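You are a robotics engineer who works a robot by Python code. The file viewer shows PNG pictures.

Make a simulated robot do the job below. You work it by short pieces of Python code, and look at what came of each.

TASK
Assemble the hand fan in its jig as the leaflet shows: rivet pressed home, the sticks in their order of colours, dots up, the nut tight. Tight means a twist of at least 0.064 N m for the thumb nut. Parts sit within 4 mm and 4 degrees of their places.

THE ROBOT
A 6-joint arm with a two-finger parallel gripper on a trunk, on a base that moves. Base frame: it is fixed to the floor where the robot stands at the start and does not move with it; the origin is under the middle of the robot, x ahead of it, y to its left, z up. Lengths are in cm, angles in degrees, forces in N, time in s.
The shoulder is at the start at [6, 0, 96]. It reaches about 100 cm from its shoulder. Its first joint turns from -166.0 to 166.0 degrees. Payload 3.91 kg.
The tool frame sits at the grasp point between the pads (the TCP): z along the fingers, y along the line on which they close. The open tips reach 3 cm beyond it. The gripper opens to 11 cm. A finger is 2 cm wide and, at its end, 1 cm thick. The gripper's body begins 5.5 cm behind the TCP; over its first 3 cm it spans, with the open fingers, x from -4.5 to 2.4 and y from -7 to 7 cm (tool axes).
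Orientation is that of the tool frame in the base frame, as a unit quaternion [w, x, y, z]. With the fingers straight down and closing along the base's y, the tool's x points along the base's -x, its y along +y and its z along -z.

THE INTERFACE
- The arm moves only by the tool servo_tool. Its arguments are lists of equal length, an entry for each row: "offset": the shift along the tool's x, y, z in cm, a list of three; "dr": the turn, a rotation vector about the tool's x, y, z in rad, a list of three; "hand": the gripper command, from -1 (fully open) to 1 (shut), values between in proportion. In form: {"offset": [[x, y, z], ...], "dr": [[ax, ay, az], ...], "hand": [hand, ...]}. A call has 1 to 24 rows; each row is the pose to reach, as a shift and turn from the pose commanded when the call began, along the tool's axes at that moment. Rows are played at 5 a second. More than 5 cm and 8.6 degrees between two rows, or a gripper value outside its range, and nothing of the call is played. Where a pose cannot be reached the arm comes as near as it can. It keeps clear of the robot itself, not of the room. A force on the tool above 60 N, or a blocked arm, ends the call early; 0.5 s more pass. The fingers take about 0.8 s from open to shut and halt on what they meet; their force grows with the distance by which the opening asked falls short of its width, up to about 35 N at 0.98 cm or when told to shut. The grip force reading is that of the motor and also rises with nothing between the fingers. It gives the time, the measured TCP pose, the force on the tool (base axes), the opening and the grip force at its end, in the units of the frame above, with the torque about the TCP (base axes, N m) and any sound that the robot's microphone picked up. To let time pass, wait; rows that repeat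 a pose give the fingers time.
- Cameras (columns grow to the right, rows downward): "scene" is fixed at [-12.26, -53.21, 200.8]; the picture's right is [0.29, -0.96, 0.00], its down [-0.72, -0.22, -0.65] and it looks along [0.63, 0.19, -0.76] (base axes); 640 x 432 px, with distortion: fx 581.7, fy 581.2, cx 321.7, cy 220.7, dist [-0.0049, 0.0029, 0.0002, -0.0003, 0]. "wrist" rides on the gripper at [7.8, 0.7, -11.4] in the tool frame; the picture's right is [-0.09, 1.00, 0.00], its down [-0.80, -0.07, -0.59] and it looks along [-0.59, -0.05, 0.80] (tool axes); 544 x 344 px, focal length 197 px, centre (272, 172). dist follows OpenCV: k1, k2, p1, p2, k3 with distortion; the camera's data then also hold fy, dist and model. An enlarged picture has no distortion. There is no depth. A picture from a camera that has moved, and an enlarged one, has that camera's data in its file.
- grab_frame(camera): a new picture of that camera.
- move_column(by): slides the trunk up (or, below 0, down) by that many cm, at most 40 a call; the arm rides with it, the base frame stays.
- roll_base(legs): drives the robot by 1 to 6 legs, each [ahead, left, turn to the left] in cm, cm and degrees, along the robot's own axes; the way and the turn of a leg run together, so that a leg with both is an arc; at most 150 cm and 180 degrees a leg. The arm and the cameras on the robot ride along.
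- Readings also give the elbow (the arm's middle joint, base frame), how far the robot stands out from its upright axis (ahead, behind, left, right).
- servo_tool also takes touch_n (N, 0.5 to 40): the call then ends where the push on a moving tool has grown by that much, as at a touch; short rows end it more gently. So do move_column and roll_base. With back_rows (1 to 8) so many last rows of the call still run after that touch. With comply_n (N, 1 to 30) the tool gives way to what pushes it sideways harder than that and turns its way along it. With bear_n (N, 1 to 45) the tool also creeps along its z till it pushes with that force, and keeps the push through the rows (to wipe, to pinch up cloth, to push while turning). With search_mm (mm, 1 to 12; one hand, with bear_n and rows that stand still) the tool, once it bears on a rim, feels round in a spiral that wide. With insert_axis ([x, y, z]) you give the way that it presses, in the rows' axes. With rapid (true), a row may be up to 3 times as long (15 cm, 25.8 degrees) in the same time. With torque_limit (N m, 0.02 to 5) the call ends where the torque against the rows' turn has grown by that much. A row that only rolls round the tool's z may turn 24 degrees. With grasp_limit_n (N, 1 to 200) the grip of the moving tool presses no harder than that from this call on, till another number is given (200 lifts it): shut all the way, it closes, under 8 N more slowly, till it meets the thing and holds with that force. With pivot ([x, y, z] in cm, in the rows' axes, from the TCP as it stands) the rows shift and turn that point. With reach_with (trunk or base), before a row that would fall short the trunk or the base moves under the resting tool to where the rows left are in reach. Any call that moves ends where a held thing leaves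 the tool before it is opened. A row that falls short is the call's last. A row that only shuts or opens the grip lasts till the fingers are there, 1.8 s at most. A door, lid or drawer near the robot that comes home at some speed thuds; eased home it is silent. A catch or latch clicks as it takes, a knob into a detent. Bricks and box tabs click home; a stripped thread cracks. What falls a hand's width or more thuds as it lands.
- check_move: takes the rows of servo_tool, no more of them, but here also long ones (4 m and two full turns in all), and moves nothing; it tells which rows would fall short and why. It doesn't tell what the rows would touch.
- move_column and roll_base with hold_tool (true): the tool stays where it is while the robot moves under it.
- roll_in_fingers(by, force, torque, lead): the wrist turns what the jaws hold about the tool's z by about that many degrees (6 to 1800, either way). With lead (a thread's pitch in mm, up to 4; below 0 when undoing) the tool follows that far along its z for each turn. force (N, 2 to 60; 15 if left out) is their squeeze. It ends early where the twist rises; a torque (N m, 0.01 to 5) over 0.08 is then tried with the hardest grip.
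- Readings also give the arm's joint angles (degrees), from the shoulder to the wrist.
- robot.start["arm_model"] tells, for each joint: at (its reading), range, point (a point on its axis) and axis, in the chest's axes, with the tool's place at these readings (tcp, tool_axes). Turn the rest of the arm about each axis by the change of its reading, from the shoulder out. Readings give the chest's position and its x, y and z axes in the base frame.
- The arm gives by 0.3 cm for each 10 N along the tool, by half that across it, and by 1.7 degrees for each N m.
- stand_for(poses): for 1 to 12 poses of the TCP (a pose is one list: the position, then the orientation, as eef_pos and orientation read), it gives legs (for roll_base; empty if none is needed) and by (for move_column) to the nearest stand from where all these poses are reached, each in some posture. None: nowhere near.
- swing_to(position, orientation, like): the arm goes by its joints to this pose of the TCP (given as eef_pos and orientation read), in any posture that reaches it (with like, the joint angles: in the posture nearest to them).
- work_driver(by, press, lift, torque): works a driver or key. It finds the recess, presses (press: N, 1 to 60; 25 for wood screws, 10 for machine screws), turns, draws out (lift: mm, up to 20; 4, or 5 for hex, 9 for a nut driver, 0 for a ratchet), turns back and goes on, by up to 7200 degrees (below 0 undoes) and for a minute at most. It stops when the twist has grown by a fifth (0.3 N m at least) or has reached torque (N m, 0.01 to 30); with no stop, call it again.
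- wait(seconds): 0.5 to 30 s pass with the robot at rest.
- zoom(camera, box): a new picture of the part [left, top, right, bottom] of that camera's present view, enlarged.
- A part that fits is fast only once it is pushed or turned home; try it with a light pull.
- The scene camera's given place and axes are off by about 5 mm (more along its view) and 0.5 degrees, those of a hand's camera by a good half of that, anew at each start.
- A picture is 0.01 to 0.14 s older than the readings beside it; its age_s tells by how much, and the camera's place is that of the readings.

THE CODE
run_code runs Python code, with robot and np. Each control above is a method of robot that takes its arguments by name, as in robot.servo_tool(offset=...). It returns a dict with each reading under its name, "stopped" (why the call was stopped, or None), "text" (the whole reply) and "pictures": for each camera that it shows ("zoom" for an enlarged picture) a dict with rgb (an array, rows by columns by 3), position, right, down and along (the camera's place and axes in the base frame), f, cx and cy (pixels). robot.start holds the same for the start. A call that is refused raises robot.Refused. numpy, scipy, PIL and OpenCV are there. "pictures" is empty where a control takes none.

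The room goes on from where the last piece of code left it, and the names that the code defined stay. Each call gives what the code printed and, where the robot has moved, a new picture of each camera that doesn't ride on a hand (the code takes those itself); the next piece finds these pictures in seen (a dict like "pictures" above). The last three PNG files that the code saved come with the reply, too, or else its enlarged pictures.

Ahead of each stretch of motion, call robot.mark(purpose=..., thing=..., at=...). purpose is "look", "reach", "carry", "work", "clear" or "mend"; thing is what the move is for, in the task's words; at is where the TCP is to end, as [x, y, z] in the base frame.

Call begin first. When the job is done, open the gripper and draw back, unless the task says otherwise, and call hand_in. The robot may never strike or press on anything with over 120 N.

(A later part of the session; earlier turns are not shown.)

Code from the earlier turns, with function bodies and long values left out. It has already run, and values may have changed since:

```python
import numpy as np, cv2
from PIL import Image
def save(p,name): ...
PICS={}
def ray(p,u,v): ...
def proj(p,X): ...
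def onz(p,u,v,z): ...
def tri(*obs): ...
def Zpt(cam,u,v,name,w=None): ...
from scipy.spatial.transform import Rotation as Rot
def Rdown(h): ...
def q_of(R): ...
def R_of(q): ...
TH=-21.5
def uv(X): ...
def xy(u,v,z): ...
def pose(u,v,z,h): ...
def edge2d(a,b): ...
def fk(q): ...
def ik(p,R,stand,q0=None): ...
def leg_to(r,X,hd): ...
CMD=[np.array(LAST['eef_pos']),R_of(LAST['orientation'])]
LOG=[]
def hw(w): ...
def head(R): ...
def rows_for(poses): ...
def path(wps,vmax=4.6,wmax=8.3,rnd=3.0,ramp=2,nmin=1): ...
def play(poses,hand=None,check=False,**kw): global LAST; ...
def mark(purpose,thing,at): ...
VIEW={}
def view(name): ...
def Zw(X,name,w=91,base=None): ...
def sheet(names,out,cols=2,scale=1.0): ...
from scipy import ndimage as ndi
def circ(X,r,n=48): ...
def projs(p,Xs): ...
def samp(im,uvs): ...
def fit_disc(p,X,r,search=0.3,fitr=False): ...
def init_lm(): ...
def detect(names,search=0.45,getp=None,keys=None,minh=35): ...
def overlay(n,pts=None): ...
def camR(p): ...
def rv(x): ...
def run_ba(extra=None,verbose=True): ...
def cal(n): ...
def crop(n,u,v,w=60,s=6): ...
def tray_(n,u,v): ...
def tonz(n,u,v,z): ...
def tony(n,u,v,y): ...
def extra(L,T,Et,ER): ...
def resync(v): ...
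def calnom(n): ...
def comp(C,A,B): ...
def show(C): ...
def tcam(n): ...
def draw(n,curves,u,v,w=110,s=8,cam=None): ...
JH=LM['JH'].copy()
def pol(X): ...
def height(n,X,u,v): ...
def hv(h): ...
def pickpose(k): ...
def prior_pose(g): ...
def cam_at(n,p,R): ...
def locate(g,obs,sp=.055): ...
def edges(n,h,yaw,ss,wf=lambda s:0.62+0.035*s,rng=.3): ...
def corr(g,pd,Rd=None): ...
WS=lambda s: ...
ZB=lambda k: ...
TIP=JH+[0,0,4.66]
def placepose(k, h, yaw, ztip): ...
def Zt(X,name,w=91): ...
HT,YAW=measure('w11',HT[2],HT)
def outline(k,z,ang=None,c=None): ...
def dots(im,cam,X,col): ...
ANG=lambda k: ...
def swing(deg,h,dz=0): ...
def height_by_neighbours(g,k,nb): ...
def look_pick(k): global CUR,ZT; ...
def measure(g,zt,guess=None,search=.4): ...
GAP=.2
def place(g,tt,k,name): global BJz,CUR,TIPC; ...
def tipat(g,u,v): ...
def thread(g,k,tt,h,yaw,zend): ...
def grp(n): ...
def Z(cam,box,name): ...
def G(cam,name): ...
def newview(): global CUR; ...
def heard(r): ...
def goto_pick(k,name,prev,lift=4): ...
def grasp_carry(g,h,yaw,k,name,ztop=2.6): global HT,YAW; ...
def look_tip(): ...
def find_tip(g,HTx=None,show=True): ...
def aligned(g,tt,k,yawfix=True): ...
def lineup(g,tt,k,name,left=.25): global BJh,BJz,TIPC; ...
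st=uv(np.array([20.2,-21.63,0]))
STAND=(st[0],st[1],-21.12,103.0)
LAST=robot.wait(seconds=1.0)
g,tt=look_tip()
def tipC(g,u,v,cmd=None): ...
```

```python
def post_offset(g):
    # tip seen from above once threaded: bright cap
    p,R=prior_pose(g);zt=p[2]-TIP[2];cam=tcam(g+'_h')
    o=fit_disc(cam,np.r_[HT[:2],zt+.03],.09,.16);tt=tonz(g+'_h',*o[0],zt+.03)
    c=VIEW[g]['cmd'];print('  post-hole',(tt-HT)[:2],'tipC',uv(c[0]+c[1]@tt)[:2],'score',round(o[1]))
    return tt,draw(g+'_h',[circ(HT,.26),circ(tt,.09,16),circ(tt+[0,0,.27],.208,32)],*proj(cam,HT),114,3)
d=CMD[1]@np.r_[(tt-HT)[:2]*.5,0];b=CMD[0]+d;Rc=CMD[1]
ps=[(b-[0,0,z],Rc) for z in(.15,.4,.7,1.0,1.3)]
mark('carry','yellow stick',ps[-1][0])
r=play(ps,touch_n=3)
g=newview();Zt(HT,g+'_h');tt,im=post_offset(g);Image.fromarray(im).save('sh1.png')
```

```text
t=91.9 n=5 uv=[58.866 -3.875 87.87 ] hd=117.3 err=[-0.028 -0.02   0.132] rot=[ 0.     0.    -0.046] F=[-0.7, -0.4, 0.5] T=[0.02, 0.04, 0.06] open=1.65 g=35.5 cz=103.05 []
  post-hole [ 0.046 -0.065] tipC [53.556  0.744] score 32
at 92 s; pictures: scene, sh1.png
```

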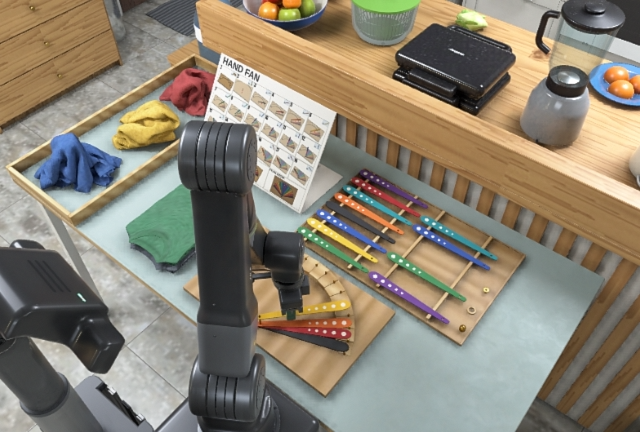

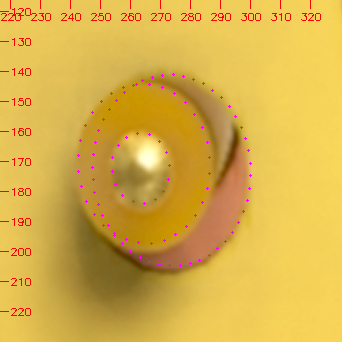

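```python
def seat(g,tt,k,name,gain=.6):
    p,R=prior_pose(g);bz=p[2]-CMD[0][2]
    D=CMD[0][2]+(.5*bz+.5*BJz2)-(ZB(k)+3+GAP)
    b=CMD[0]+CMD[1]@np.r_[(tt-HT)[:2]*gain,0];Rc=CMD[1]
    n=int(np.ceil((D-.35)/.45));zs=list(np.linspace(0,D-.35,n+1)[1:])+[D-.1,D] if D>.45 else [D*.6,D]
    ps=[(b-[0,0,z],Rc) for z in zs]
    mark('carry',name,ps[-1][0])
    r=play(ps,touch_n=3)
    if r['stopped']:
        CMD[0]=np.r_[b[:2],max(r['eef_pos'][2]-BJz2,ps[-1][0][2])];CMD[1]=Rc
    return look_seat(k)
def look_seat(k):
    g=newview();Zt(HT,g+'_h');p,R=prior_pose(g)
    E=edges(g+'_h',HT,YAW,[-.9,-.7,-.5,.9,1.05,1.2],lambda s:WS(s)/2,.15)
    mid=np.median([((l+r_)/2)[1] for s,l,r_,_ in E]);dw=np.median([(r_-l)[1]-WS(s) for s,l,r_,_ in E])
    ang=head(R)-180-np.degrees(YAW+(mid-HT[1])/7)-TH
    print(f'  edge mid {mid:.3f} (was {HT[1]:.3f}) dw {dw:.3f} tips above seat {p[2]-3-ZB(k):.2f} angle {(ang+180)%360-180:.2f} aim {ANG(k)-TH:.2f}')
    tt,im=post_offset(g)
    X=np.r_[JH[:2],ZB(k)+.45]+hv(ANG(k))*19.5
    u,v=proj('s0',X);Zpt('scene',u,v,g+'_s',80);c=cal(g+'_s')
    if 0<k<15:
        o=fit_disc(c,X,.55,.5)
        if o: print('  dot',pol(onz(c,*o[0],X[2])),'score',round(o[1]),'slot',-67.6+9*k)
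    sheet([im,np.asarray(PICS[g+'_s']['rgb'])],'sh1.png');return g,tt
BJz2=.12
g,tt=seat(g,tt,3,'yellow stick')
```

```text
t=93.6 n=7 uv=[58.833 -3.899 85.55 ] hd=117.3 err=[-0.02  -0.037  0.091] rot=[ 0.     0.    -0.046] F=[-0.2, 1.4, -0.2] T=[-0.01, 0.0, -0.01] open=1.65 g=34.7 cz=103.05 []
  edge mid 0.003 (was 0.018) dw 0.028 tips above seat 0.11 angle -41.26 aim -41.10
  post-hole [0.01  0.024] tipC [53.596  0.775] score 30
  dot [ 19.496 -41.892  82.839] score 112 slot -40.599999999999994
at 94 s; pictures: scene, sh1.png
```

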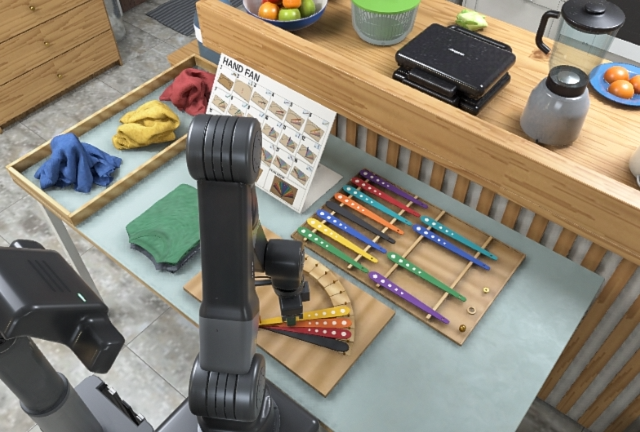

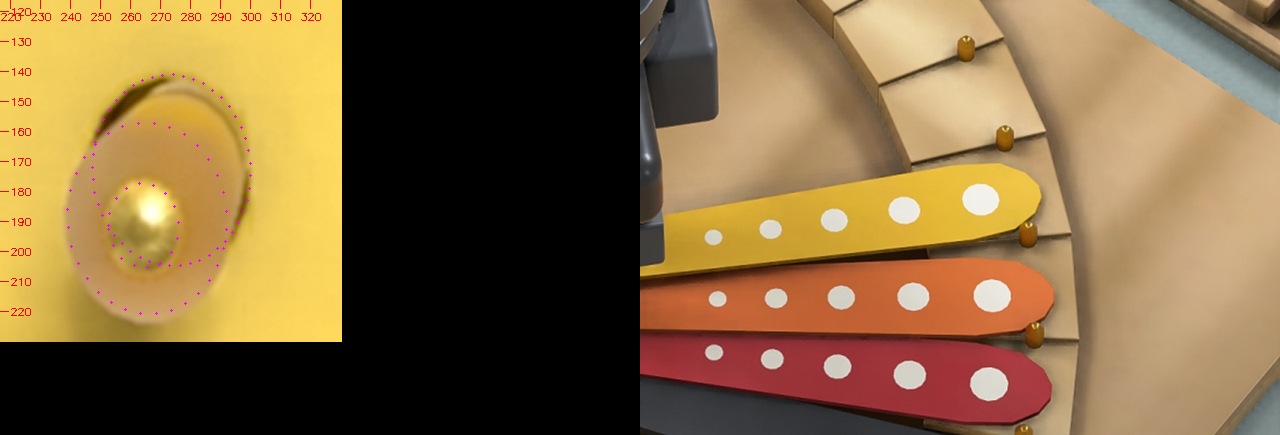

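```python
ANG=lambda k:TH-67.98+9*k
TIPC=np.r_[xy(53.62,.75,0)[:2],TIP[2]];BJz=.13;BJh=0.05
BT=np.array([-0.03,-0.09,0.10])
def cmdtip(g,tt):
    c=VIEW[g]['cmd'];return c[0]+c[1]@tt
def lineup(g,tt,k,name,left=.15,gain=.65):
    global BJz
    p,R=prior_pose(g);BJz=.7*BJz+.3*(p[2]-CMD[0][2])
    print('  tipC',uv(cmdtip(g,tt))[:2])
    t2=HT+(tt-HT)*[gain,gain,1]
    b,Rc,gap=aligned(g,t2,k);dz=max(gap-left,0.1)
    mark('carry',name,b-[0,0,dz])
    r=play([(b-[0,0,dz*.6],Rc),(b-[0,0,dz],Rc)]);assert not heard(r)
    g,tt=look_tip();print('  tipC',uv(cmdtip(g,tt))[:2]);return g,tt
g,h,yaw=goto_pick('R2','green stick','yellow stick')
Z('scene',[300,270,380,361],'s_chk')
g,tt=grasp_carry(g,h,yaw,4,'green stick')
print(uv(cmdtip(g,tt)))
```

```text
t=94.5 n=1 uv=[58.805 -3.91  85.53 ] hd=117.3 err=[-0.05  -0.037  0.071] rot=[ 0.     0.    -0.046] F=[0.5, 0.8, -0.7] T=[-0.03, 0.03, 0.02] open=2.86 g=0.0 cz=103.05 ['mean force: [0.22, -0.04, 0.19]']
t=99.6 n=20 uv=[ 89.657 -24.581  84.23 ] hd=248.4 err=[-0.044 -0.072 -0.019] rot=[0.061 0.318 0.03 ] F=[-0.1, 1.1, -0.1] T=[0.0, -0.01, 0.0] open=2.86 g=0.0 cz=103.02 []
  zt by readings 2.526 bias [-0.09  -0.063  0.026]
  hole [ 7.046 -0.092  2.526] r=0.262 score=56 yaw=0.19 edge-mid -0.100 z by width: hole 2.53 grip 2.53
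t=100.5 n=2 uv=[ 89.966 -24.599  84.26 ] hd=248.6 err=[ 0.121 -0.157 -0.008] rot=[0.061 0.318 0.189] F=[0.8, 0.0, -0.2] T=[-0.01, -0.03, -0.02] open=1.68 g=35.1 cz=103.02 []
  hole [ 7.004 -0.039  2.6  ] r=0.264 score=58 yaw=-0.23 edge-mid -0.044 z by width: hole 2.43 grip 2.46
t=105.6 n=20 uv=[59.597 -2.975 89.5  ] hd=126.3 err=[ 0.024 -0.03   0.041] rot=[-0.05   0.154  0.016] F=[0.0, -0.8, 0.9] T=[0.02, 0.02, 0.02] open=1.68 g=34.9 cz=103.03 []
  edge mid now -0.035 dw 0.016
  tip-hole [-0.204 -0.156  0.835] px [263.7 192.5] score 25 23 tip world [53.798  0.55  86.141]
[53.709  0.509 86.024]
at 106 s; pictures: scene, sh1.png
```

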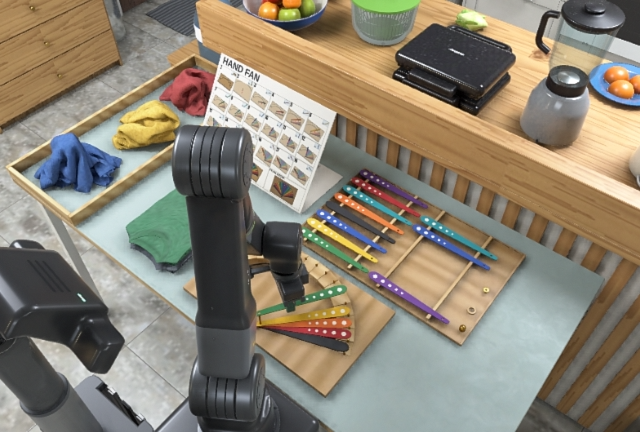

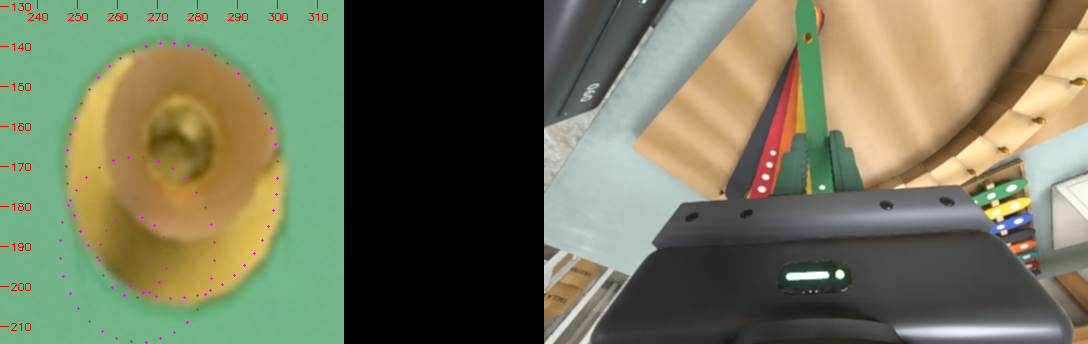

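```python
def find_tip(g,HTx=None,hint=None):
    H_=HT if HTx is None else HTx
    p,R=prior_pose(g);zt=p[2]-TIP[2];cam=tcam(g+'_h');im=np.asarray(PICS[g+'_h']['rgb']).astype(float)
    hc=proj(cam,H_);ax=np.column_stack([proj(cam,H_+[.01,0,0])-hc,proj(cam,H_+[0,.01,0])-hc])/.01;iax=np.linalg.inv(ax)
    imb=ndi.gaussian_filter(im,(.6,.6,0));a=np.linspace(0,2*np.pi,40,endpoint=False);e=np.c_[np.cos(a),np.sin(a),0*a]
    def sc2(x,y):
        s=[]
        for r_,dz in((.09,.03),(.208,.3)):
            c=np.array([H_[0]+x,H_[1]+y,zt+dz]);A=projs(cam,c+e*(r_-.014));B=projs(cam,c+e*(r_+.014))
            k=(np.linalg.norm((B-hc)@iax.T,axis=1)<.235)
            d=np.linalg.norm(samp(imb,A)-samp(imb,B),axis=1);s.append((np.sqrt(np.minimum(d,50))*k).sum()/(k.sum()+10))
        c=np.array([H_[0]+x,H_[1]+y,zt+.15]);M=projs(cam,c+e*.15);k=(np.linalg.norm((M-hc)@iax.T,axis=1)<.235)
        flat=np.linalg.norm(samp(imb,M)[k].std(0)) if k.sum()>5 else 40
        return s[0]*s[1]-.3*flat
    if hint is None: s,x,y=max((sc2(x,y),x,y) for x in np.arange(-.26,.261,.013) for y in np.arange(-.26,.261,.013) if x*x+y*y<.075)
    else: x,y=(tonz(g+'_h',*hint,zt+.03)-H_)[:2]
    s2,x,y=max((sc2(x+i,y+j),x+i,y+j) for i in np.arange(-.015,.016,.005) for j in np.arange(-.015,.016,.005))
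    tt=np.array([H_[0]+x,H_[1]+y,zt]);print(f'  tip-hole {tt-H_} px {proj(cam,tt+[0,0,.03]).round(1)} score {s2:.0f} tip world {uv(p+R@tt)}')
    return tt,draw(g+'_h',[circ(H_,.26),circ(tt+[0,0,.03],.09,16),circ(tt+[0,0,.3],.208,32)],*hc,86,4)
for gg,hh in(('w11',[6.971,.024,2.435]),('w16',[7.003,.024,2.6]),('w20',[7.076,.019,2.6]),('w26',[6.986,.018,2.6]),('w27',[6.986,.018,2.6])): find_tip(gg,np.array(hh))
find_tip(g)
tt,_=find_tip(g,hint=(276,163.3))
g,tt=lineup(g,tt,4,'green stick')
```

```text
tip-hole [-0.052  0.026  1.251] px [280.3 172.4] score 13 tip world [53.741  0.756 86.139]
  tip-hole [-0.091  0.026  0.859] px [279.8 177.2] score 16 tip world [53.63   0.722 86.179]
  tip-hole [ 0.135 -0.234  0.51 ] px [249.6 155. ] score 9 tip world [53.703  0.721 86.161]
  tip-hole [-0.073  0.138  0.818] px [289.8 176.2] score 9 tip world [53.711  0.728 86.152]
  tip-hole [ 0.06  -0.07   0.376] px [267.2 164.8] score 10 tip world [53.699  0.783 86.137]
  tip-hole [0.021 0.    0.835] px [276.  165.2] score 16 tip world [53.691  0.802 86.14 ]
  tip-hole [0.023 0.002 0.835] px [276.2 165. ] score 16 tip world [53.691  0.804 86.14 ]
  tipC [53.602  0.763]
  shift [-0.01   0.011] turn 0
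t=106.4 n=2 uv=[59.62  -2.869 89.05 ] hd=126.3 err=[0.094 0.049 0.076] rot=[-0.05   0.154  0.016] F=[0.3, -0.1, -0.4] T=[0.02, -0.02, 0.0] open=1.68 g=34.8 cz=103.03 []
  edge mid now -0.037 dw 0.02
  tip-hole [-0.039 -0.005  0.283] px [274.5 174.8] score 13 tip world [53.682  0.793 86.153]
  tipC [53.637  0.732]
at 106 s; pictures: scene, sh1.png
```

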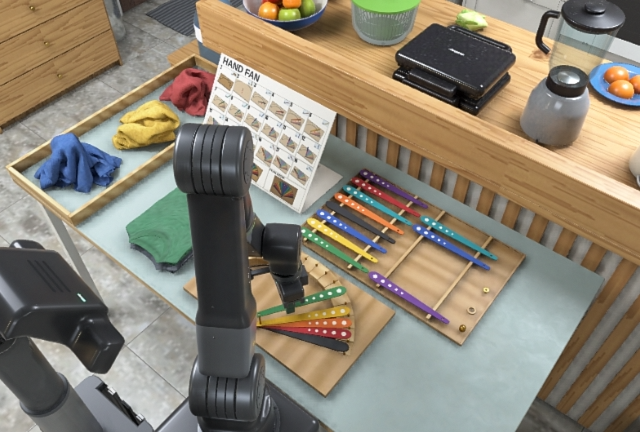

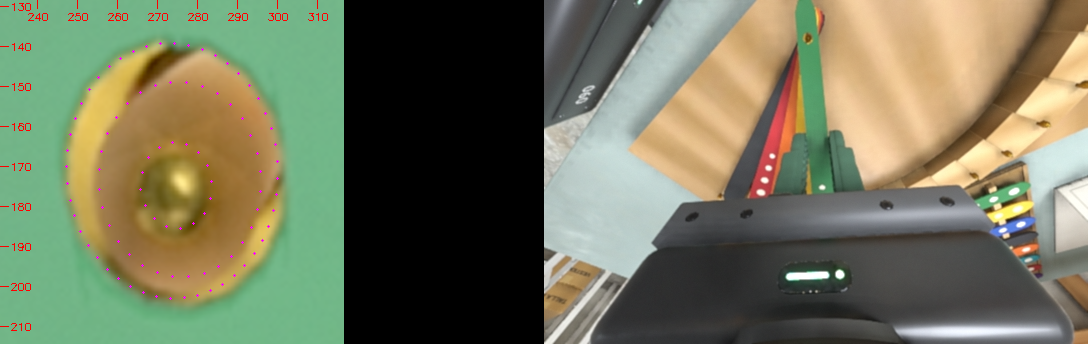

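```python
def seat(g,tt,k,name,gain=.55):
    global BJz2
    p,R=prior_pose(g);bz=p[2]-CMD[0][2]
    D=CMD[0][2]+(.35*bz+.65*BJz2)-(ZB(k)+3+GAP)
    b=CMD[0]+CMD[1]@np.r_[(tt-HT)[:2]*gain,0];Rc=CMD[1]
    zs=[.15,.45] if D>1.0 else [.15]
    n=int(np.ceil((D-.3-zs[-1])/.48));zs+=list(np.linspace(zs[-1],D-.3,n+1)[1:])+[D-.08,D]
    ps=[(b-[0,0,z],Rc) for z in zs]
    mark('carry',name,ps[-1][0])
    r=play(ps,touch_n=3)
    if r['stopped']:
        CMD[0]=np.r_[b[:2],max(r['eef_pos'][2]-BJz2,ps[-1][0][2])];CMD[1]=Rc
    g,t2=look_seat(k)
    if not r['stopped']: BJz2=.7*BJz2+.3*(prior_pose(g)[0][2]-CMD[0][2])
    return g,t2
g,tt=seat(g,tt,4,'green stick')
```

```text
t=108.9 n=10 uv=[59.591 -2.988 85.67 ] hd=126.3 err=[ 0.013 -0.032 -0.024] rot=[-0.05   0.154  0.016] F=[-0.4, -0.1, -0.1] T=[0.01, 0.01, 0.02] open=1.68 g=35.0 cz=103.03 ['heard: pop']
  edge mid -0.032 (was -0.039) dw 0.024 tips above seat 0.16 angle -32.02 aim -31.98
  post-hole [ 0.03  -0.013] tipC [53.591  0.748] score 27
  dot [ 19.585 -32.085  83.039] score 174 slot -31.599999999999994
at 109 s; pictures: scene, sh1.png
```

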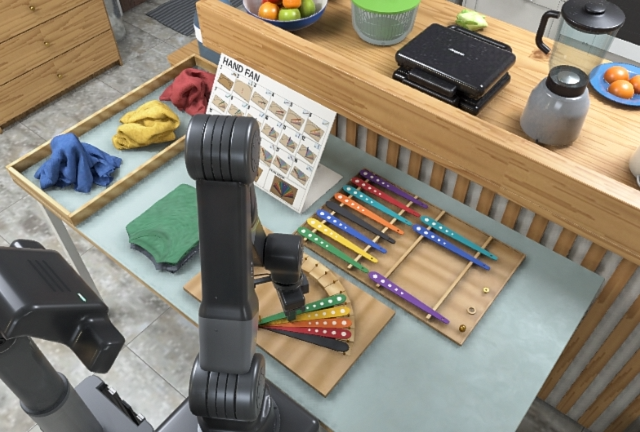

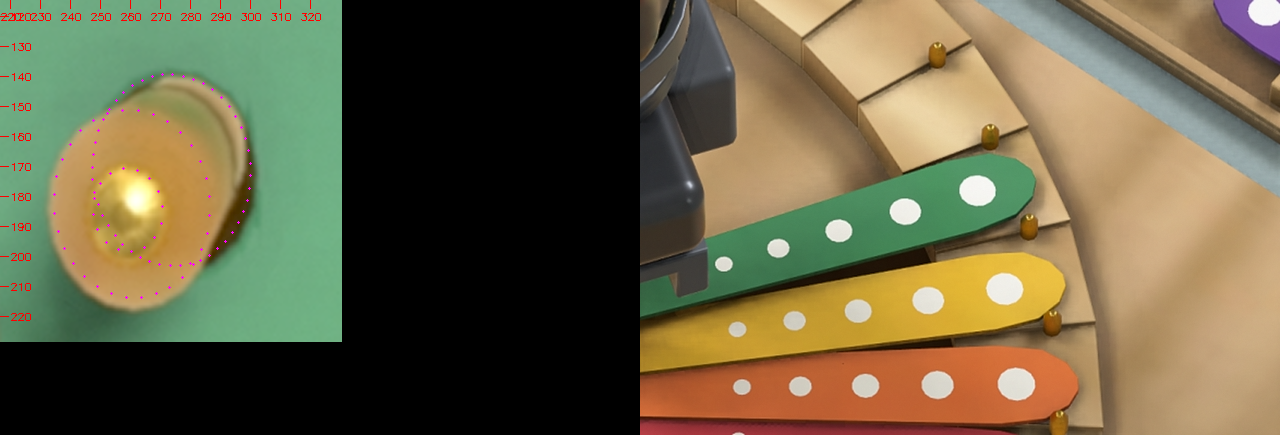

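```python
SC={}
_ft=find_tip
def look_tip():
    g=newview();Zt(HT,g+'_h')
    E=edges(g+'_h',HT,YAW,[-.9,-.7,.7,.9,1.2],lambda s:WS(s)/2,.15)
    SC['mid']=np.median([((l+r)/2)[1] for s,l,r,_ in E]);SC['dw']=np.median([(r-l)[1]-WS(s) for s,l,r,_ in E])
    print('  edge mid now',SC['mid'].round(3),'dw',SC['dw'].round(3))
    tt,im=find_tip(g);SC['im']=im
    Image.fromarray(im).save('sh0.png')
    return g,tt
def seat2(g,tt,k,name,gain=.7):
    global BJz2,BJz,TIPC
    p,R=prior_pose(g);bz=p[2]-CMD[0][2];BJz=.7*BJz+.3*bz
    D=CMD[0][2]+(.35*bz+.65*BJz2)-(ZB(k)+3+GAP)
    b,Rc,gap=aligned(g,HT+(tt-HT)*[gain,gain,1],k)
    zs=[max(gap-.3,.08),max(gap,.2)]
    if D>zs[-1]+.75: zs.append(zs[-1]+.3)
    n=int(np.ceil((D-.3-zs[-1])/.42));zs+=list(np.linspace(zs[-1],D-.3,n+1)[1:])+[D-.08,D]
    ps=[(b-[0,0,z],Rc) for z in zs]
    mark('carry',name,ps[-1][0])
    r=play(ps,touch_n=3)
    if r['stopped']:
        CMD[0]=np.r_[b[:2],max(r['eef_pos'][2]-BJz2,ps[-1][0][2])];CMD[1]=Rc
    g,t2=look_seat(k)
    if not r['stopped']: BJz2=.7*BJz2+.3*(prior_pose(g)[0][2]-CMD[0][2])
    return g,t2
def cycle(key,k,name,prev):
    g,h,yaw=goto_pick(key,name,prev)
    g,tt=grasp_carry(g,h,yaw,k,name,ztop=2.4 if k==15 else 2.6)
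    e=np.linalg.norm((cmdtip(g,tt)-TIPC)[:2]);p,R=prior_pose(g);ew=np.linalg.norm((p+R@tt-xy(53.69,.76,0))[:2])
    print('  tipC',uv(cmdtip(g,tt))[:2],'off',round(e,2),'world off',round(ew,2))
    if ew>.2 or abs(SC['mid']-HT[1])>.03: print('LOOK');return g,tt
    if np.linalg.norm((tt-HT)[:2])>.12:
        g,tt=lineup(g,tt,k,name);p,R=prior_pose(g)
        if np.linalg.norm((p+R@tt-xy(53.69,.76,0))[:2])>.2 or np.linalg.norm((tt-HT)[:2])>.13: print('LOOK');return g,tt
    return seat2(g,tt,k,name)
TIPC=np.r_[xy(53.605,.755,0)[:2],TIP[2]]
g,tt=cycle('R6',5,'teal stick','green stick')
```

```text
t=109.6 n=1 uv=[59.623 -2.932 85.64 ] hd=126.3 err=[ 0.063  0.008 -0.054] rot=[-0.05   0.154  0.016] F=[0.6, 0.0, 1.2] T=[-0.03, 0.01, -0.02] open=2.86 g=0.1 cz=103.03 ['mean force: [0.13, -0.04, -0.23]']
t=114.2 n=18 uv=[105.599 -24.696  84.19 ] hd=248.2 err=[-0.089 -0.111 -0.059] rot=[ 0.125  0.224 -0.129] F=[0.6, -0.9, -0.1] T=[0.02, 0.02, -0.01] open=2.86 g=0.0 cz=103.05 []
  zt by readings 2.384 bias [-0.068 -0.155 -0.116]
  hole [6.938 0.002 2.384] r=0.264 score=60 yaw=-0.01 edge-mid 0.002 z by width: hole 2.30 grip 2.25
t=114.9 n=2 uv=[105.599 -24.696  84.42 ] hd=248.2 err=[-0.086 -0.112 -0.059] rot=[ 0.125  0.224 -0.129] F=[-0.4, -0.4, 0.2] T=[0.03, 0.03, -0.03] open=1.68 g=35.0 cz=103.05 []
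  hole [6.927 0.    2.6  ] r=0.263 score=66 yaw=0.02 edge-mid -0.002 z by width: hole 2.60 grip 2.53
t=120.1 n=20 uv=[60.023 -2.065 89.52 ] hd=135.4 err=[-0.002 -0.12   0.056] rot=[ 0.15   0.063 -0.055] F=[-0.3, 0.3, -0.2] T=[0.0, 0.04, -0.02] open=1.68 g=34.5 cz=102.98 []
  edge mid now 0.002 dw -0.0
  tip-hole [0.018 0.018 0.789] px [276.3 165.1] score 20 tip world [53.668  0.743 86.159]
  tipC [53.595  0.779] off 0.03 world off 0.03
  shift [-0.002  0.019] turn 0
t=122.5 n=11 uv=[60.018 -2.078 85.92 ] hd=135.4 err=[-0.01  -0.149  0.02 ] rot=[ 0.15   0.063 -0.055] F=[0.0, 0.5, -1.3] T=[0.03, -0.01, -0.03] open=1.68 g=35.0 cz=102.98 []
  edge mid 0.020 (was 0.000) dw 0.044 tips above seat 0.19 angle -23.25 aim -22.98
  post-hole [0.059 0.01 ] tipC [53.546  0.804] score 31
  dot [ 19.571 -23.19   83.239] score 143 slot -22.599999999999994
at 123 s; pictures: scene, sh0.png, sh1.png
```

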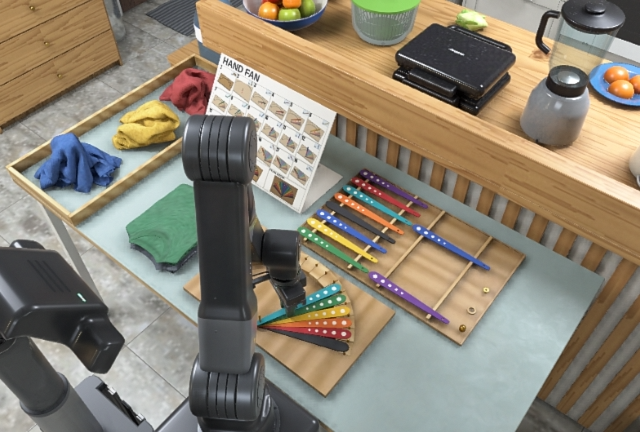

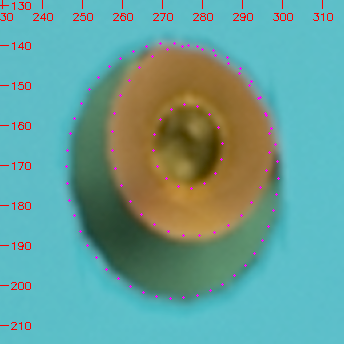

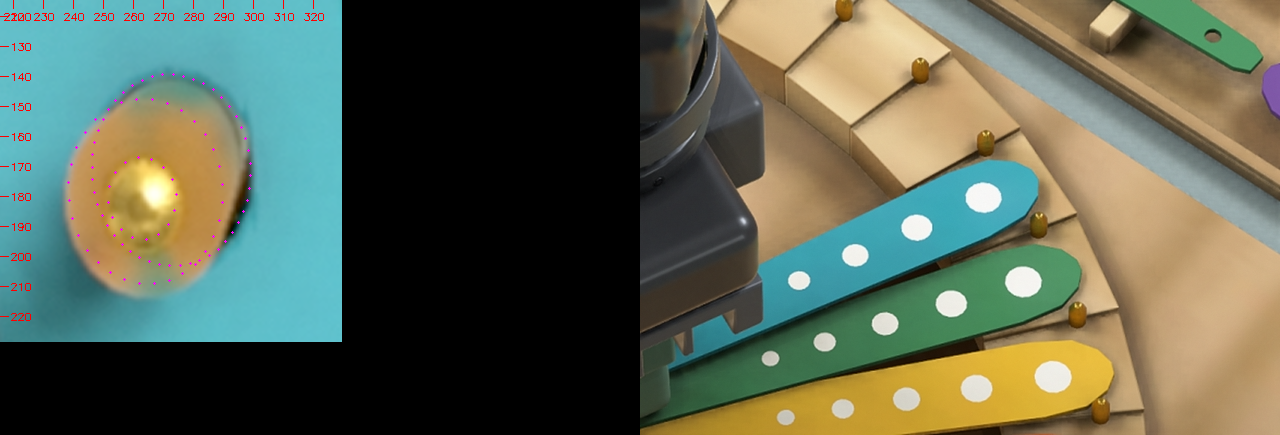

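```python
BT=np.array([-0.05,-0.1,0.03]);BJh=0.0
g,tt=cycle('R5',6,'blue stick','teal stick')
```

```text
t=123.3 n=1 uv=[60.04  -2.026 85.89 ] hd=135.4 err=[ 0.03  -0.109 -0.01 ] rot=[ 0.15   0.063 -0.055] F=[0.3, -0.3, -0.5] T=[0.01, -0.01, -0.03] open=2.87 g=0.0 cz=102.98 ['mean force: [-0.02, 0.12, -0.22]']
t=128.0 n=18 uv=[101.821 -24.519  84.48 ] hd=248.4 err=[ 0.148 -0.046  0.161] rot=[ 0.064 -0.095  0.03 ] F=[-0.3, 0.2, 0.0] T=[0.0, -0.04, -0.01] open=2.87 g=0.0 cz=102.91 []
  zt by readings 2.646 bias [ 0.126 -0.171  0.076]
  hole [7.023 0.129 2.646] r=0.263 score=53 yaw=0.17 edge-mid 0.127 z by width: hole 2.52 grip 2.54
t=128.7 n=2 uv=[101.707 -24.585  84.24 ] hd=248.4 err=[ 0.117 -0.105 -0.047] rot=[ 0.064 -0.095  0.03 ] F=[0.4, -0.1, -0.1] T=[0.02, 0.0, -0.01] open=1.68 g=35.2 cz=102.91 []
  hole [ 7.001 -0.038  2.6  ] r=0.263 score=57 yaw=-0.17 edge-mid -0.040 z by width: hole 2.38 grip 2.42
t=133.3 n=18 uv=[60.367 -0.973 89.59 ] hd=144.4 err=[-0.052 -0.037  0.108] rot=[ 0.074 -0.144  0.013] F=[0.4, 0.3, -0.1] T=[0.02, -0.01, -0.01] open=1.68 g=35.6 cz=103.08 []
  edge mid now -0.026 dw 0.024
  tip-hole [0.013 0.005 0.82 ] px [276.7 166.6] score 21 tip world [53.553  0.717 86.129]
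  tipC [53.594  0.763] off 0.01 world off 0.14
  shift [-0.004  0.009] turn 0
t=135.8 n=11 uv=[60.466 -0.923 86.14 ] hd=144.4 err=[ 0.061 -0.035  0.039] rot=[ 0.109 -0.035  0.013] F=[-1.2, -0.1, 0.2] T=[0.01, 0.0, -0.02] open=1.68 g=35.0 cz=103.08 []
  edge mid -0.029 (was -0.038) dw 0.020 tips above seat 0.18 angle -14.09 aim -13.98
  post-hole [-0.015  0.192] tipC [53.66   0.945] score 32
  dot [ 19.61  -13.955  83.439] score 170 slot -13.599999999999994
at 136 s; pictures: scene, sh0.png, sh1.png
```

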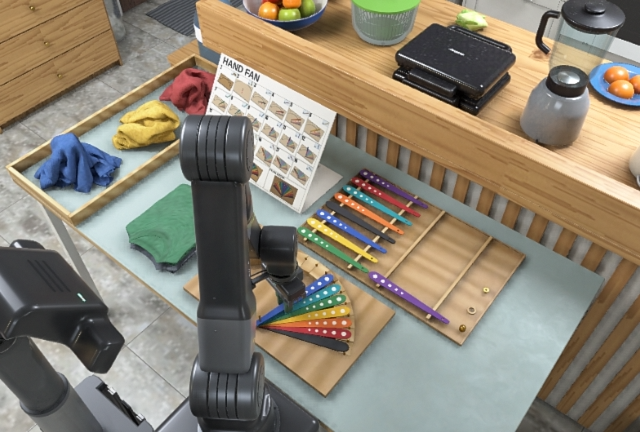

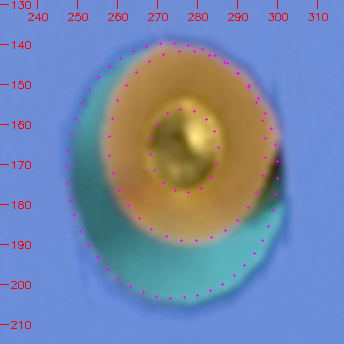

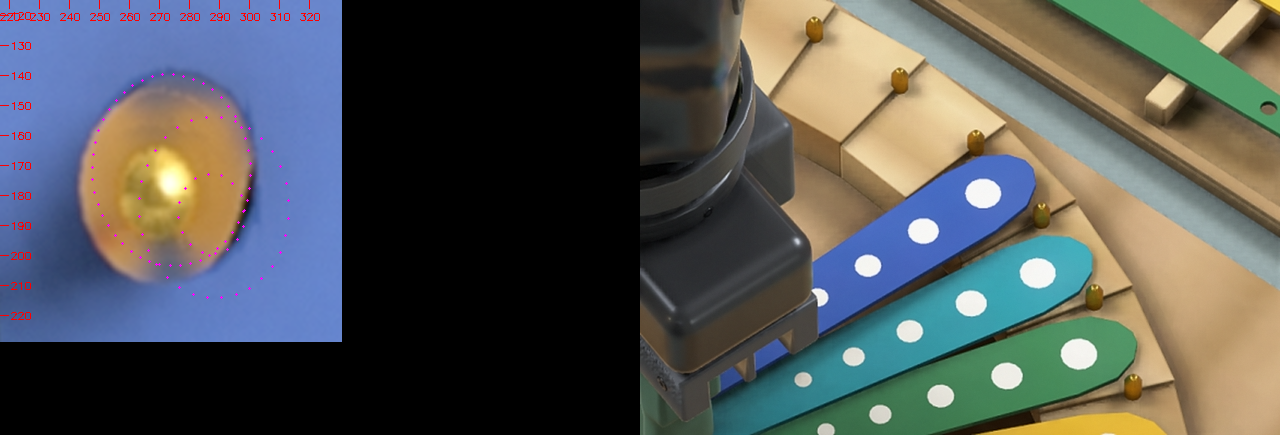

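```python
BT=np.array([-0.03,-0.11,0.06])
g,tt=cycle('R0',7,'purple stick','blue stick')
```

```text
t=136.6 n=1 uv=[60.438 -0.934 86.1  ] hd=144.4 err=[ 0.031 -0.035 -0.001] rot=[ 0.109 -0.035  0.013] F=[0.1, 0.0, -0.4] T=[0.02, -0.01, 0.03] open=2.87 g=0.1 cz=103.08 ['mean force: [-0.16, 0.05, 0.01]']
t=140.9 n=16 uv=[ 81.732 -24.543  84.26 ] hd=248.2 err=[ 0.017 -0.103 -0.029] rot=[ 0.284  0.193 -0.129] F=[0.2, 0.1, 0.0] T=[0.0, 0.01, 0.03] open=2.87 g=0.0 cz=102.98 []
  zt by readings 2.47 bias [ 0.026 -0.095 -0.07 ]
  hole [6.937 0.097 2.47 ] r=0.259 score=47 yaw=0.09 edge-mid 0.093 z by width: hole 2.43 grip 2.44
t=141.8 n=2 uv=[ 81.693 -24.472  84.32 ] hd=248.2 err=[ 0.084 -0.053 -0.068] rot=[-0.159  0.03  -0.129] F=[1.4, -0.5, 1.2] T=[0.0, 0.03, 0.01] open=1.64 g=34.9 cz=102.98 []
  hole [ 6.953 -0.008  2.6  ] r=0.263 score=55 yaw=-0.01 edge-mid -0.014 z by width: hole 2.48 grip 2.46
t=146.2 n=17 uv=[60.52  0.14 89.63] hd=153.8 err=[-0.018 -0.012  0.139] rot=[-0.112  0.026  0.248] F=[-0.2, -0.3, 0.6] T=[-0.02, 0.02, 0.02] open=1.64 g=35.4 cz=103.0 []
  edge mid now -0.011 dw 0.012
  tip-hole [-0.065  0.109  0.867] px [285.  173.5] score 18 tip world [53.618  0.831 86.146]
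  tipC [53.679  0.858] off 0.13 world off 0.1
  tipC [53.679  0.858]
  shift [0.053 0.015] turn -0.25
t=147.1 n=2 uv=[60.564  0.136 89.   ] hd=153.4 err=[-0.031 -0.047  0.026] rot=[-0.17   0.276  0.135] F=[0.6, 0.1, -0.3] T=[-0.02, 0.0, -0.02] open=1.64 g=34.8 cz=103.0 []
  edge mid now -0.011 dw 0.012
  tip-hole [0.021 0.065 0.274] px [278.5 166.7] score 21 tip world [53.579  0.847 86.152]
  tipC [53.637  0.885]
  shift [0.017 0.068] turn 0.2
t=149.4 n=10 uv=[60.474  0.284 86.44 ] hd=153.4 err=[-0.078  0.055  0.121] rot=[-0.17   0.276 -0.064] F=[0.6, -0.4, 0.1] T=[-0.02, 0.02, -0.01] open=1.64 g=34.5 cz=103.0 []
  edge mid -0.011 (was -0.008) dw 0.020 tips above seat 0.21 angle -5.15 aim -4.98
  post-hole [-0.006 -0.018] tipC [53.645  0.845] score 32
  dot [19.568 -4.758 83.639] score 165 slot -4.599999999999994
at 149 s; pictures: scene, sh0.png, sh1.png
```

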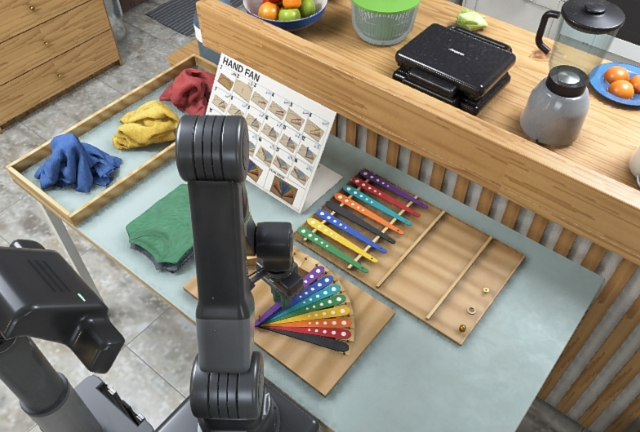

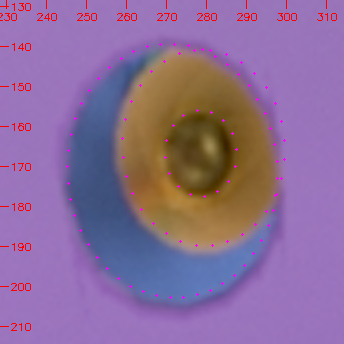

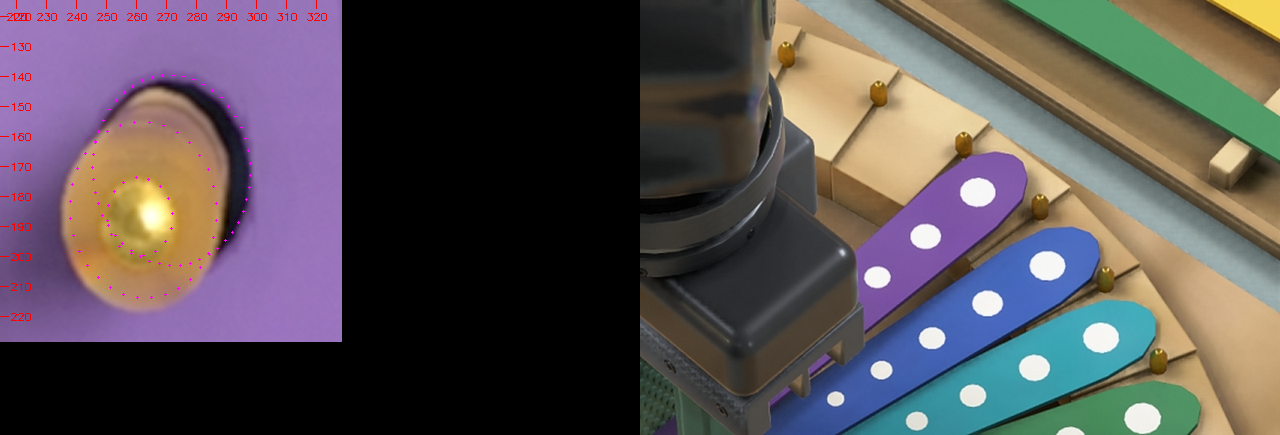

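```python
def dots_check(n,ks,lift=0):
    c=cal(n)
    for k in ks:
        X=np.r_[JH[:2],ZB(k)+.2+lift]+hv(ANG(k))*19.5
        o=fit_disc(c,X,.55,.5)
        if o and o[1]>70: P=pol(onz(c,*o[0],X[2]));print(f'   stick {k}: r {P[0]:.2f} off slot {P[1]-(-67.6+9*k):.2f} score {o[1]:.0f}')
def look_seat(k):
    g=newview();Zt(HT,g+'_h');p,R=prior_pose(g)
    E=edges(g+'_h',HT,YAW,[-.9,-.7,-.5,.9,1.05,1.2],lambda s:WS(s)/2,.15)
    mid=np.median([((l+r_)/2)[1] for s,l,r_,_ in E]);dw=np.median([(r_-l)[1]-WS(s) for s,l,r_,_ in E])
    ang=head(R)-180-np.degrees(YAW+(mid-HT[1])/7)-TH
    print(f'  edge mid {mid:.3f} (was {HT[1]:.3f}) dw {dw:.3f} tips above seat {p[2]-3-ZB(k):.2f} angle {(ang+180)%360-180:.2f} aim {ANG(k)-TH:.2f}')
    tt,im=post_offset(g)
    X=np.r_[JH[:2],ZB(k)+.45]+hv(ANG(k)-4)*19
    u,v=proj('s0',X);Zpt('scene',u,v,g+'_s',80)
    if k<15: dots_check(g+'_s',[k],.3)
    dots_check(g+'_s',[k-1,k-2])
    sheet([im,np.asarray(PICS[g+'_s']['rgb'])],'sh1.png');return g,tt
dots_check(g+'_s',[6,5,4])
TIPC=np.r_[xy(53.62,.81,0)[:2],TIP[2]];BJh=.05
g,tt=cycle('L7',8,'purple stick','purple stick')
```

```text
stick 6: r 19.54 off slot -0.69 score 173
   stick 5: r 19.54 off slot -0.43 score 146
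t=150.2 n=1 uv=[60.539  0.255 86.46 ] hd=153.4 err=[-0.028  0.005  0.141] rot=[-0.17   0.276 -0.064] F=[0.7, 1.0, -0.3] T=[0.02, 0.0, -0.01] open=2.86 g=0.0 cz=103.0 ['mean force: [-0.2, -0.01, -0.04]']
t=153.7 n=15 uv=[109.874  -1.28   84.31 ] hd=248.5 err=[ 0.112 -0.154  0.021] rot=[-0.064  0.095  0.125] F=[0.1, 0.3, 0.0] T=[0.03, 0.03, -0.01] open=2.86 g=0.0 cz=103.17 []
  zt by readings 2.578 bias [ 0.032 -0.166  0.038]
  hole [6.946 0.057 2.578] r=0.261 score=36 yaw=0.24 edge-mid 0.051 z by width: hole 2.44 grip 2.47
t=155.1 n=2 uv=[109.683  -1.259  84.41 ] hd=248.4 err=[-0.037 -0.072  0.082] rot=[-0.064  0.095  0.03 ] F=[-0.3, 0.3, 0.2] T=[0.01, -0.03, 0.03] open=1.69 g=35.0 cz=103.17 []
  hole [ 6.959 -0.02   2.6  ] r=0.261 score=34 yaw=-0.12 edge-mid -0.026 z by width: hole 2.47 grip 2.50
t=159.3 n=16 uv=[60.453  1.264 89.53 ] hd=162.3 err=[-0.114  0.009  0.025] rot=[-0.096  0.131 -0.069] F=[0.5, -0.5, -0.5] T=[-0.02, 0.03, -0.03] open=1.69 g=35.0 cz=103.1 []
  edge mid now -0.024 dw 0.012
  tip-hole [-0.057 -0.044  0.824] px [269.  173.6] score 19 tip world [53.576  0.823 86.15 ]
  tipC [53.68  0.77] off 0.07 world off 0.13
  shift [ 0.027 -0.042] turn 0
t=161.7 n=10 uv=[60.605  1.152 86.54 ] hd=162.3 err=[-0.041 -0.109  0.027] rot=[ 0.018  0.113 -0.069] F=[-0.7, 0.3, -0.4] T=[-0.01, -0.03, 0.03] open=1.69 g=35.1 cz=103.1 []
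  edge mid -0.018 (was -0.020) dw 0.012 tips above seat 0.17 angle 3.97 aim 4.02
  post-hole [-0.008  0.056] tipC [53.665  0.837] score 34
   stick 8: r 19.47 off slot -0.75 score 166
   stick 7: r 19.55 off slot -0.28 score 166
   stick 6: r 19.53 off slot -0.67 score 172
at 162 s; pictures: scene, sh0.png, sh1.png
```

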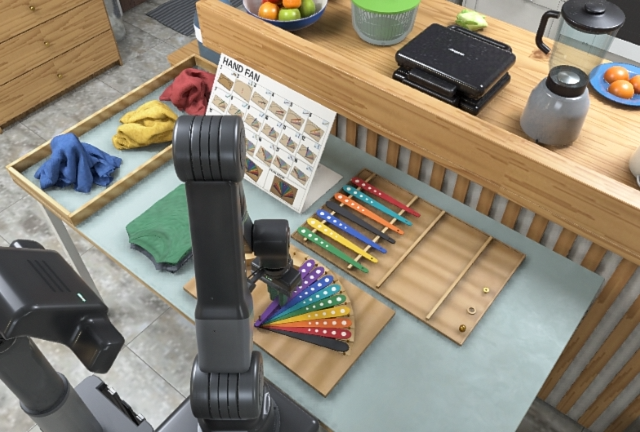

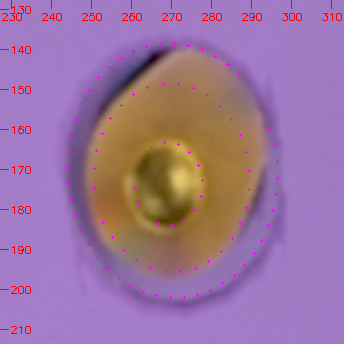

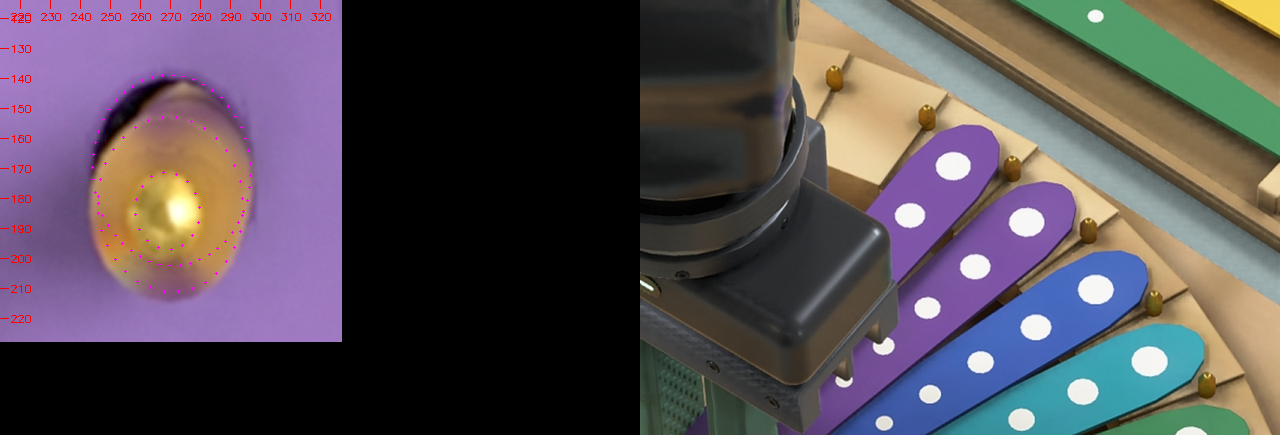

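```python
TIPC=np.r_[xy(53.645,.81,0)[:2],TIP[2]];BJh=0.0
g,tt=cycle('L2',9,'blue stick','purple stick')
```

```text
t=162.5 n=1 uv=[60.614  1.156 86.54 ] hd=162.4 err=[-0.031 -0.109  0.027] rot=[-0.078  0.244  0.044] F=[-0.3, -0.2, -0.3] T=[-0.03, 0.01, -0.01] open=2.86 g=0.1 cz=103.1 ['mean force: [-0.39, -0.01, 0.01]']
t=165.8 n=14 uv=[89.939 -1.04  84.34 ] hd=248.2 err=[ 0.178 -0.016  0.051] rot=[ 0.095  0.064 -0.129] F=[0.1, 0.6, -0.3] T=[0.01, -0.01, 0.01] open=2.86 g=0.0 cz=103.09 []
  zt by readings 2.567 bias [ 0.042 -0.087  0.027]
  hole [7.094 0.063 2.567] r=0.264 score=64 yaw=0.10 edge-mid 0.060 z by width: hole 2.44 grip 2.43
t=166.7 n=2 uv=[89.928 -1.119 84.37 ] hd=248.2 err=[ 0.182 -0.103  0.024] rot=[ 0.095  0.064 -0.129] F=[0.1, 0.2, -0.3] T=[-0.01, 0.03, 0.01] open=1.69 g=35.6 cz=103.08 []
  hole [ 6.982 -0.044  2.6  ] r=0.262 score=64 yaw=-0.27 edge-mid -0.048 z by width: hole 2.42 grip 2.40
t=170.1 n=15 uv=[60.512  2.287 89.7  ] hd=171.2 err=[ 0.024 -0.125  0.187] rot=[ 0.123  0.106 -0.085] F=[0.9, -0.4, -0.4] T=[-0.01, -0.01, 0.02] open=1.69 g=34.8 cz=103.09 []
  edge mid now -0.045 dw 0.02
  tip-hole [0.034 0.026 0.882] px [278.3 162.9] score 17 tip world [53.635  0.756 86.154]
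  tipC [53.606  0.828] off 0.04 world off 0.05
  shift [-0.022  0.022] turn 0
t=172.2 n=9 uv=[60.538  2.276 86.7  ] hd=171.2 err=[ 0.066 -0.167 -0.003] rot=[ 0.123  0.106 -0.085] F=[0.0, 0.4, -0.6] T=[0.0, 0.03, 0.03] open=1.69 g=35.5 cz=103.09 []
  edge mid -0.044 (was -0.044) dw 0.020 tips above seat 0.16 angle 12.94 aim 13.02
  post-hole [-0.028  0.013] tipC [53.64   0.841] score 39
   stick 9: r 19.51 off slot -0.53 score 168
   stick 8: r 19.48 off slot -0.70 score 169
   stick 7: r 19.55 off slot -0.29 score 166
at 172 s; pictures: scene, sh0.png, sh1.png
```

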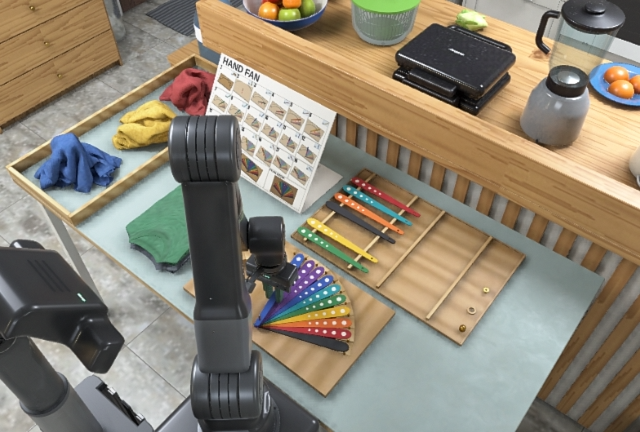

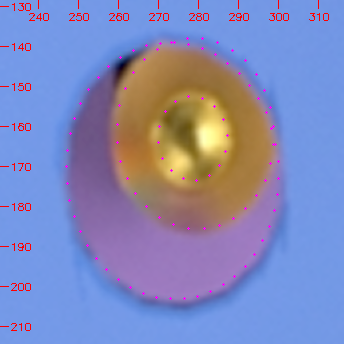

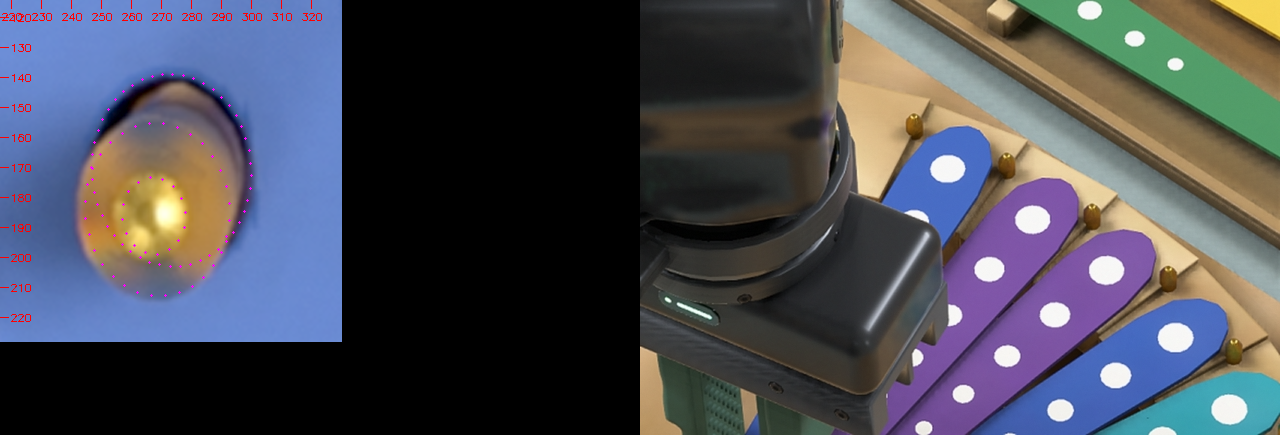

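```python
BT=np.array([0.02,-0.1,0.04]);TIPC=np.r_[xy(53.63,.82,0)[:2],TIP[2]]
g,tt=cycle('L5',10,'teal stick','blue stick')
```

```text
t=173.2 n=1 uv=[60.191  2.311 86.76 ] hd=171.2 err=[-0.244 -0.007  0.057] rot=[ 0.009  0.114 -0.085] F=[0.0, 0.3, 0.7] T=[-0.03, 0.02, 0.02] open=2.86 g=0.0 cz=103.09 ['mean force: [0.02, 0.1, 0.05]']
t=176.9 n=13 uv=[101.632  -1.12   84.55 ] hd=248.5 err=[-0.04   0.072  0.241] rot=[-0.064  0.095  0.125] F=[0.8, 0.6, -0.1] T=[-0.01, 0.01, -0.02] open=2.86 g=0.1 cz=103.04 []
  zt by readings 2.829 bias [-0.063  0.096  0.269]
  hole [ 7.186 -0.14   2.829] r=0.267 score=58 yaw=0.21 edge-mid -0.140 z by width: hole 2.70 grip 2.69
t=177.8 n=2 uv=[101.946  -1.125  84.24 ] hd=248.5 err=[0.094 0.013 0.134] rot=[-0.064  0.095  0.125] F=[-0.3, -0.5, -0.6] T=[0.01, -0.02, 0.0] open=1.67 g=34.4 cz=103.04 []
  hole [ 7.06  -0.031  2.6  ] r=0.266 score=62 yaw=-0.14 edge-mid -0.031 z by width: hole 2.38 grip 2.36
t=181.9 n=15 uv=[60.205  3.477 89.62 ] hd=180.3 err=[ 0.031 -0.015  0.117] rot=[-0.229 -0.115 -0.033] F=[0.0, 0.2, -0.3] T=[0.0, 0.04, 0.01] open=1.67 g=35.6 cz=103.0 []
  edge mid now -0.03 dw 0.028
  tip-hole [ 0.06  -0.052  0.87 ] px [270.9 160.4] score 15 tip world [53.582  0.799 86.132]
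  tipC [53.594  0.749] off 0.08 world off 0.12
  shift [-0.041 -0.039] turn 0
t=184.0 n=9 uv=[60.263  3.575 87.06 ] hd=180.3 err=[0.162 0.094 0.151] rot=[-0.229 -0.115 -0.033] F=[-0.2, 0.4, 0.0] T=[0.01, 0.02, 0.03] open=1.67 g=35.0 cz=103.0 []
  edge mid -0.026 (was -0.031) dw 0.024 tips above seat 0.20 angle 21.95 aim 22.02
  post-hole [ 0.014 -0.011] tipC [53.597  0.752] score 44
   stick 10: r 19.62 off slot -0.38 score 140
   stick 9: r 19.47 off slot -0.52 score 172
   stick 8: r 19.47 off slot -0.65 score 167
at 184 s; pictures: scene, sh0.png, sh1.png
```

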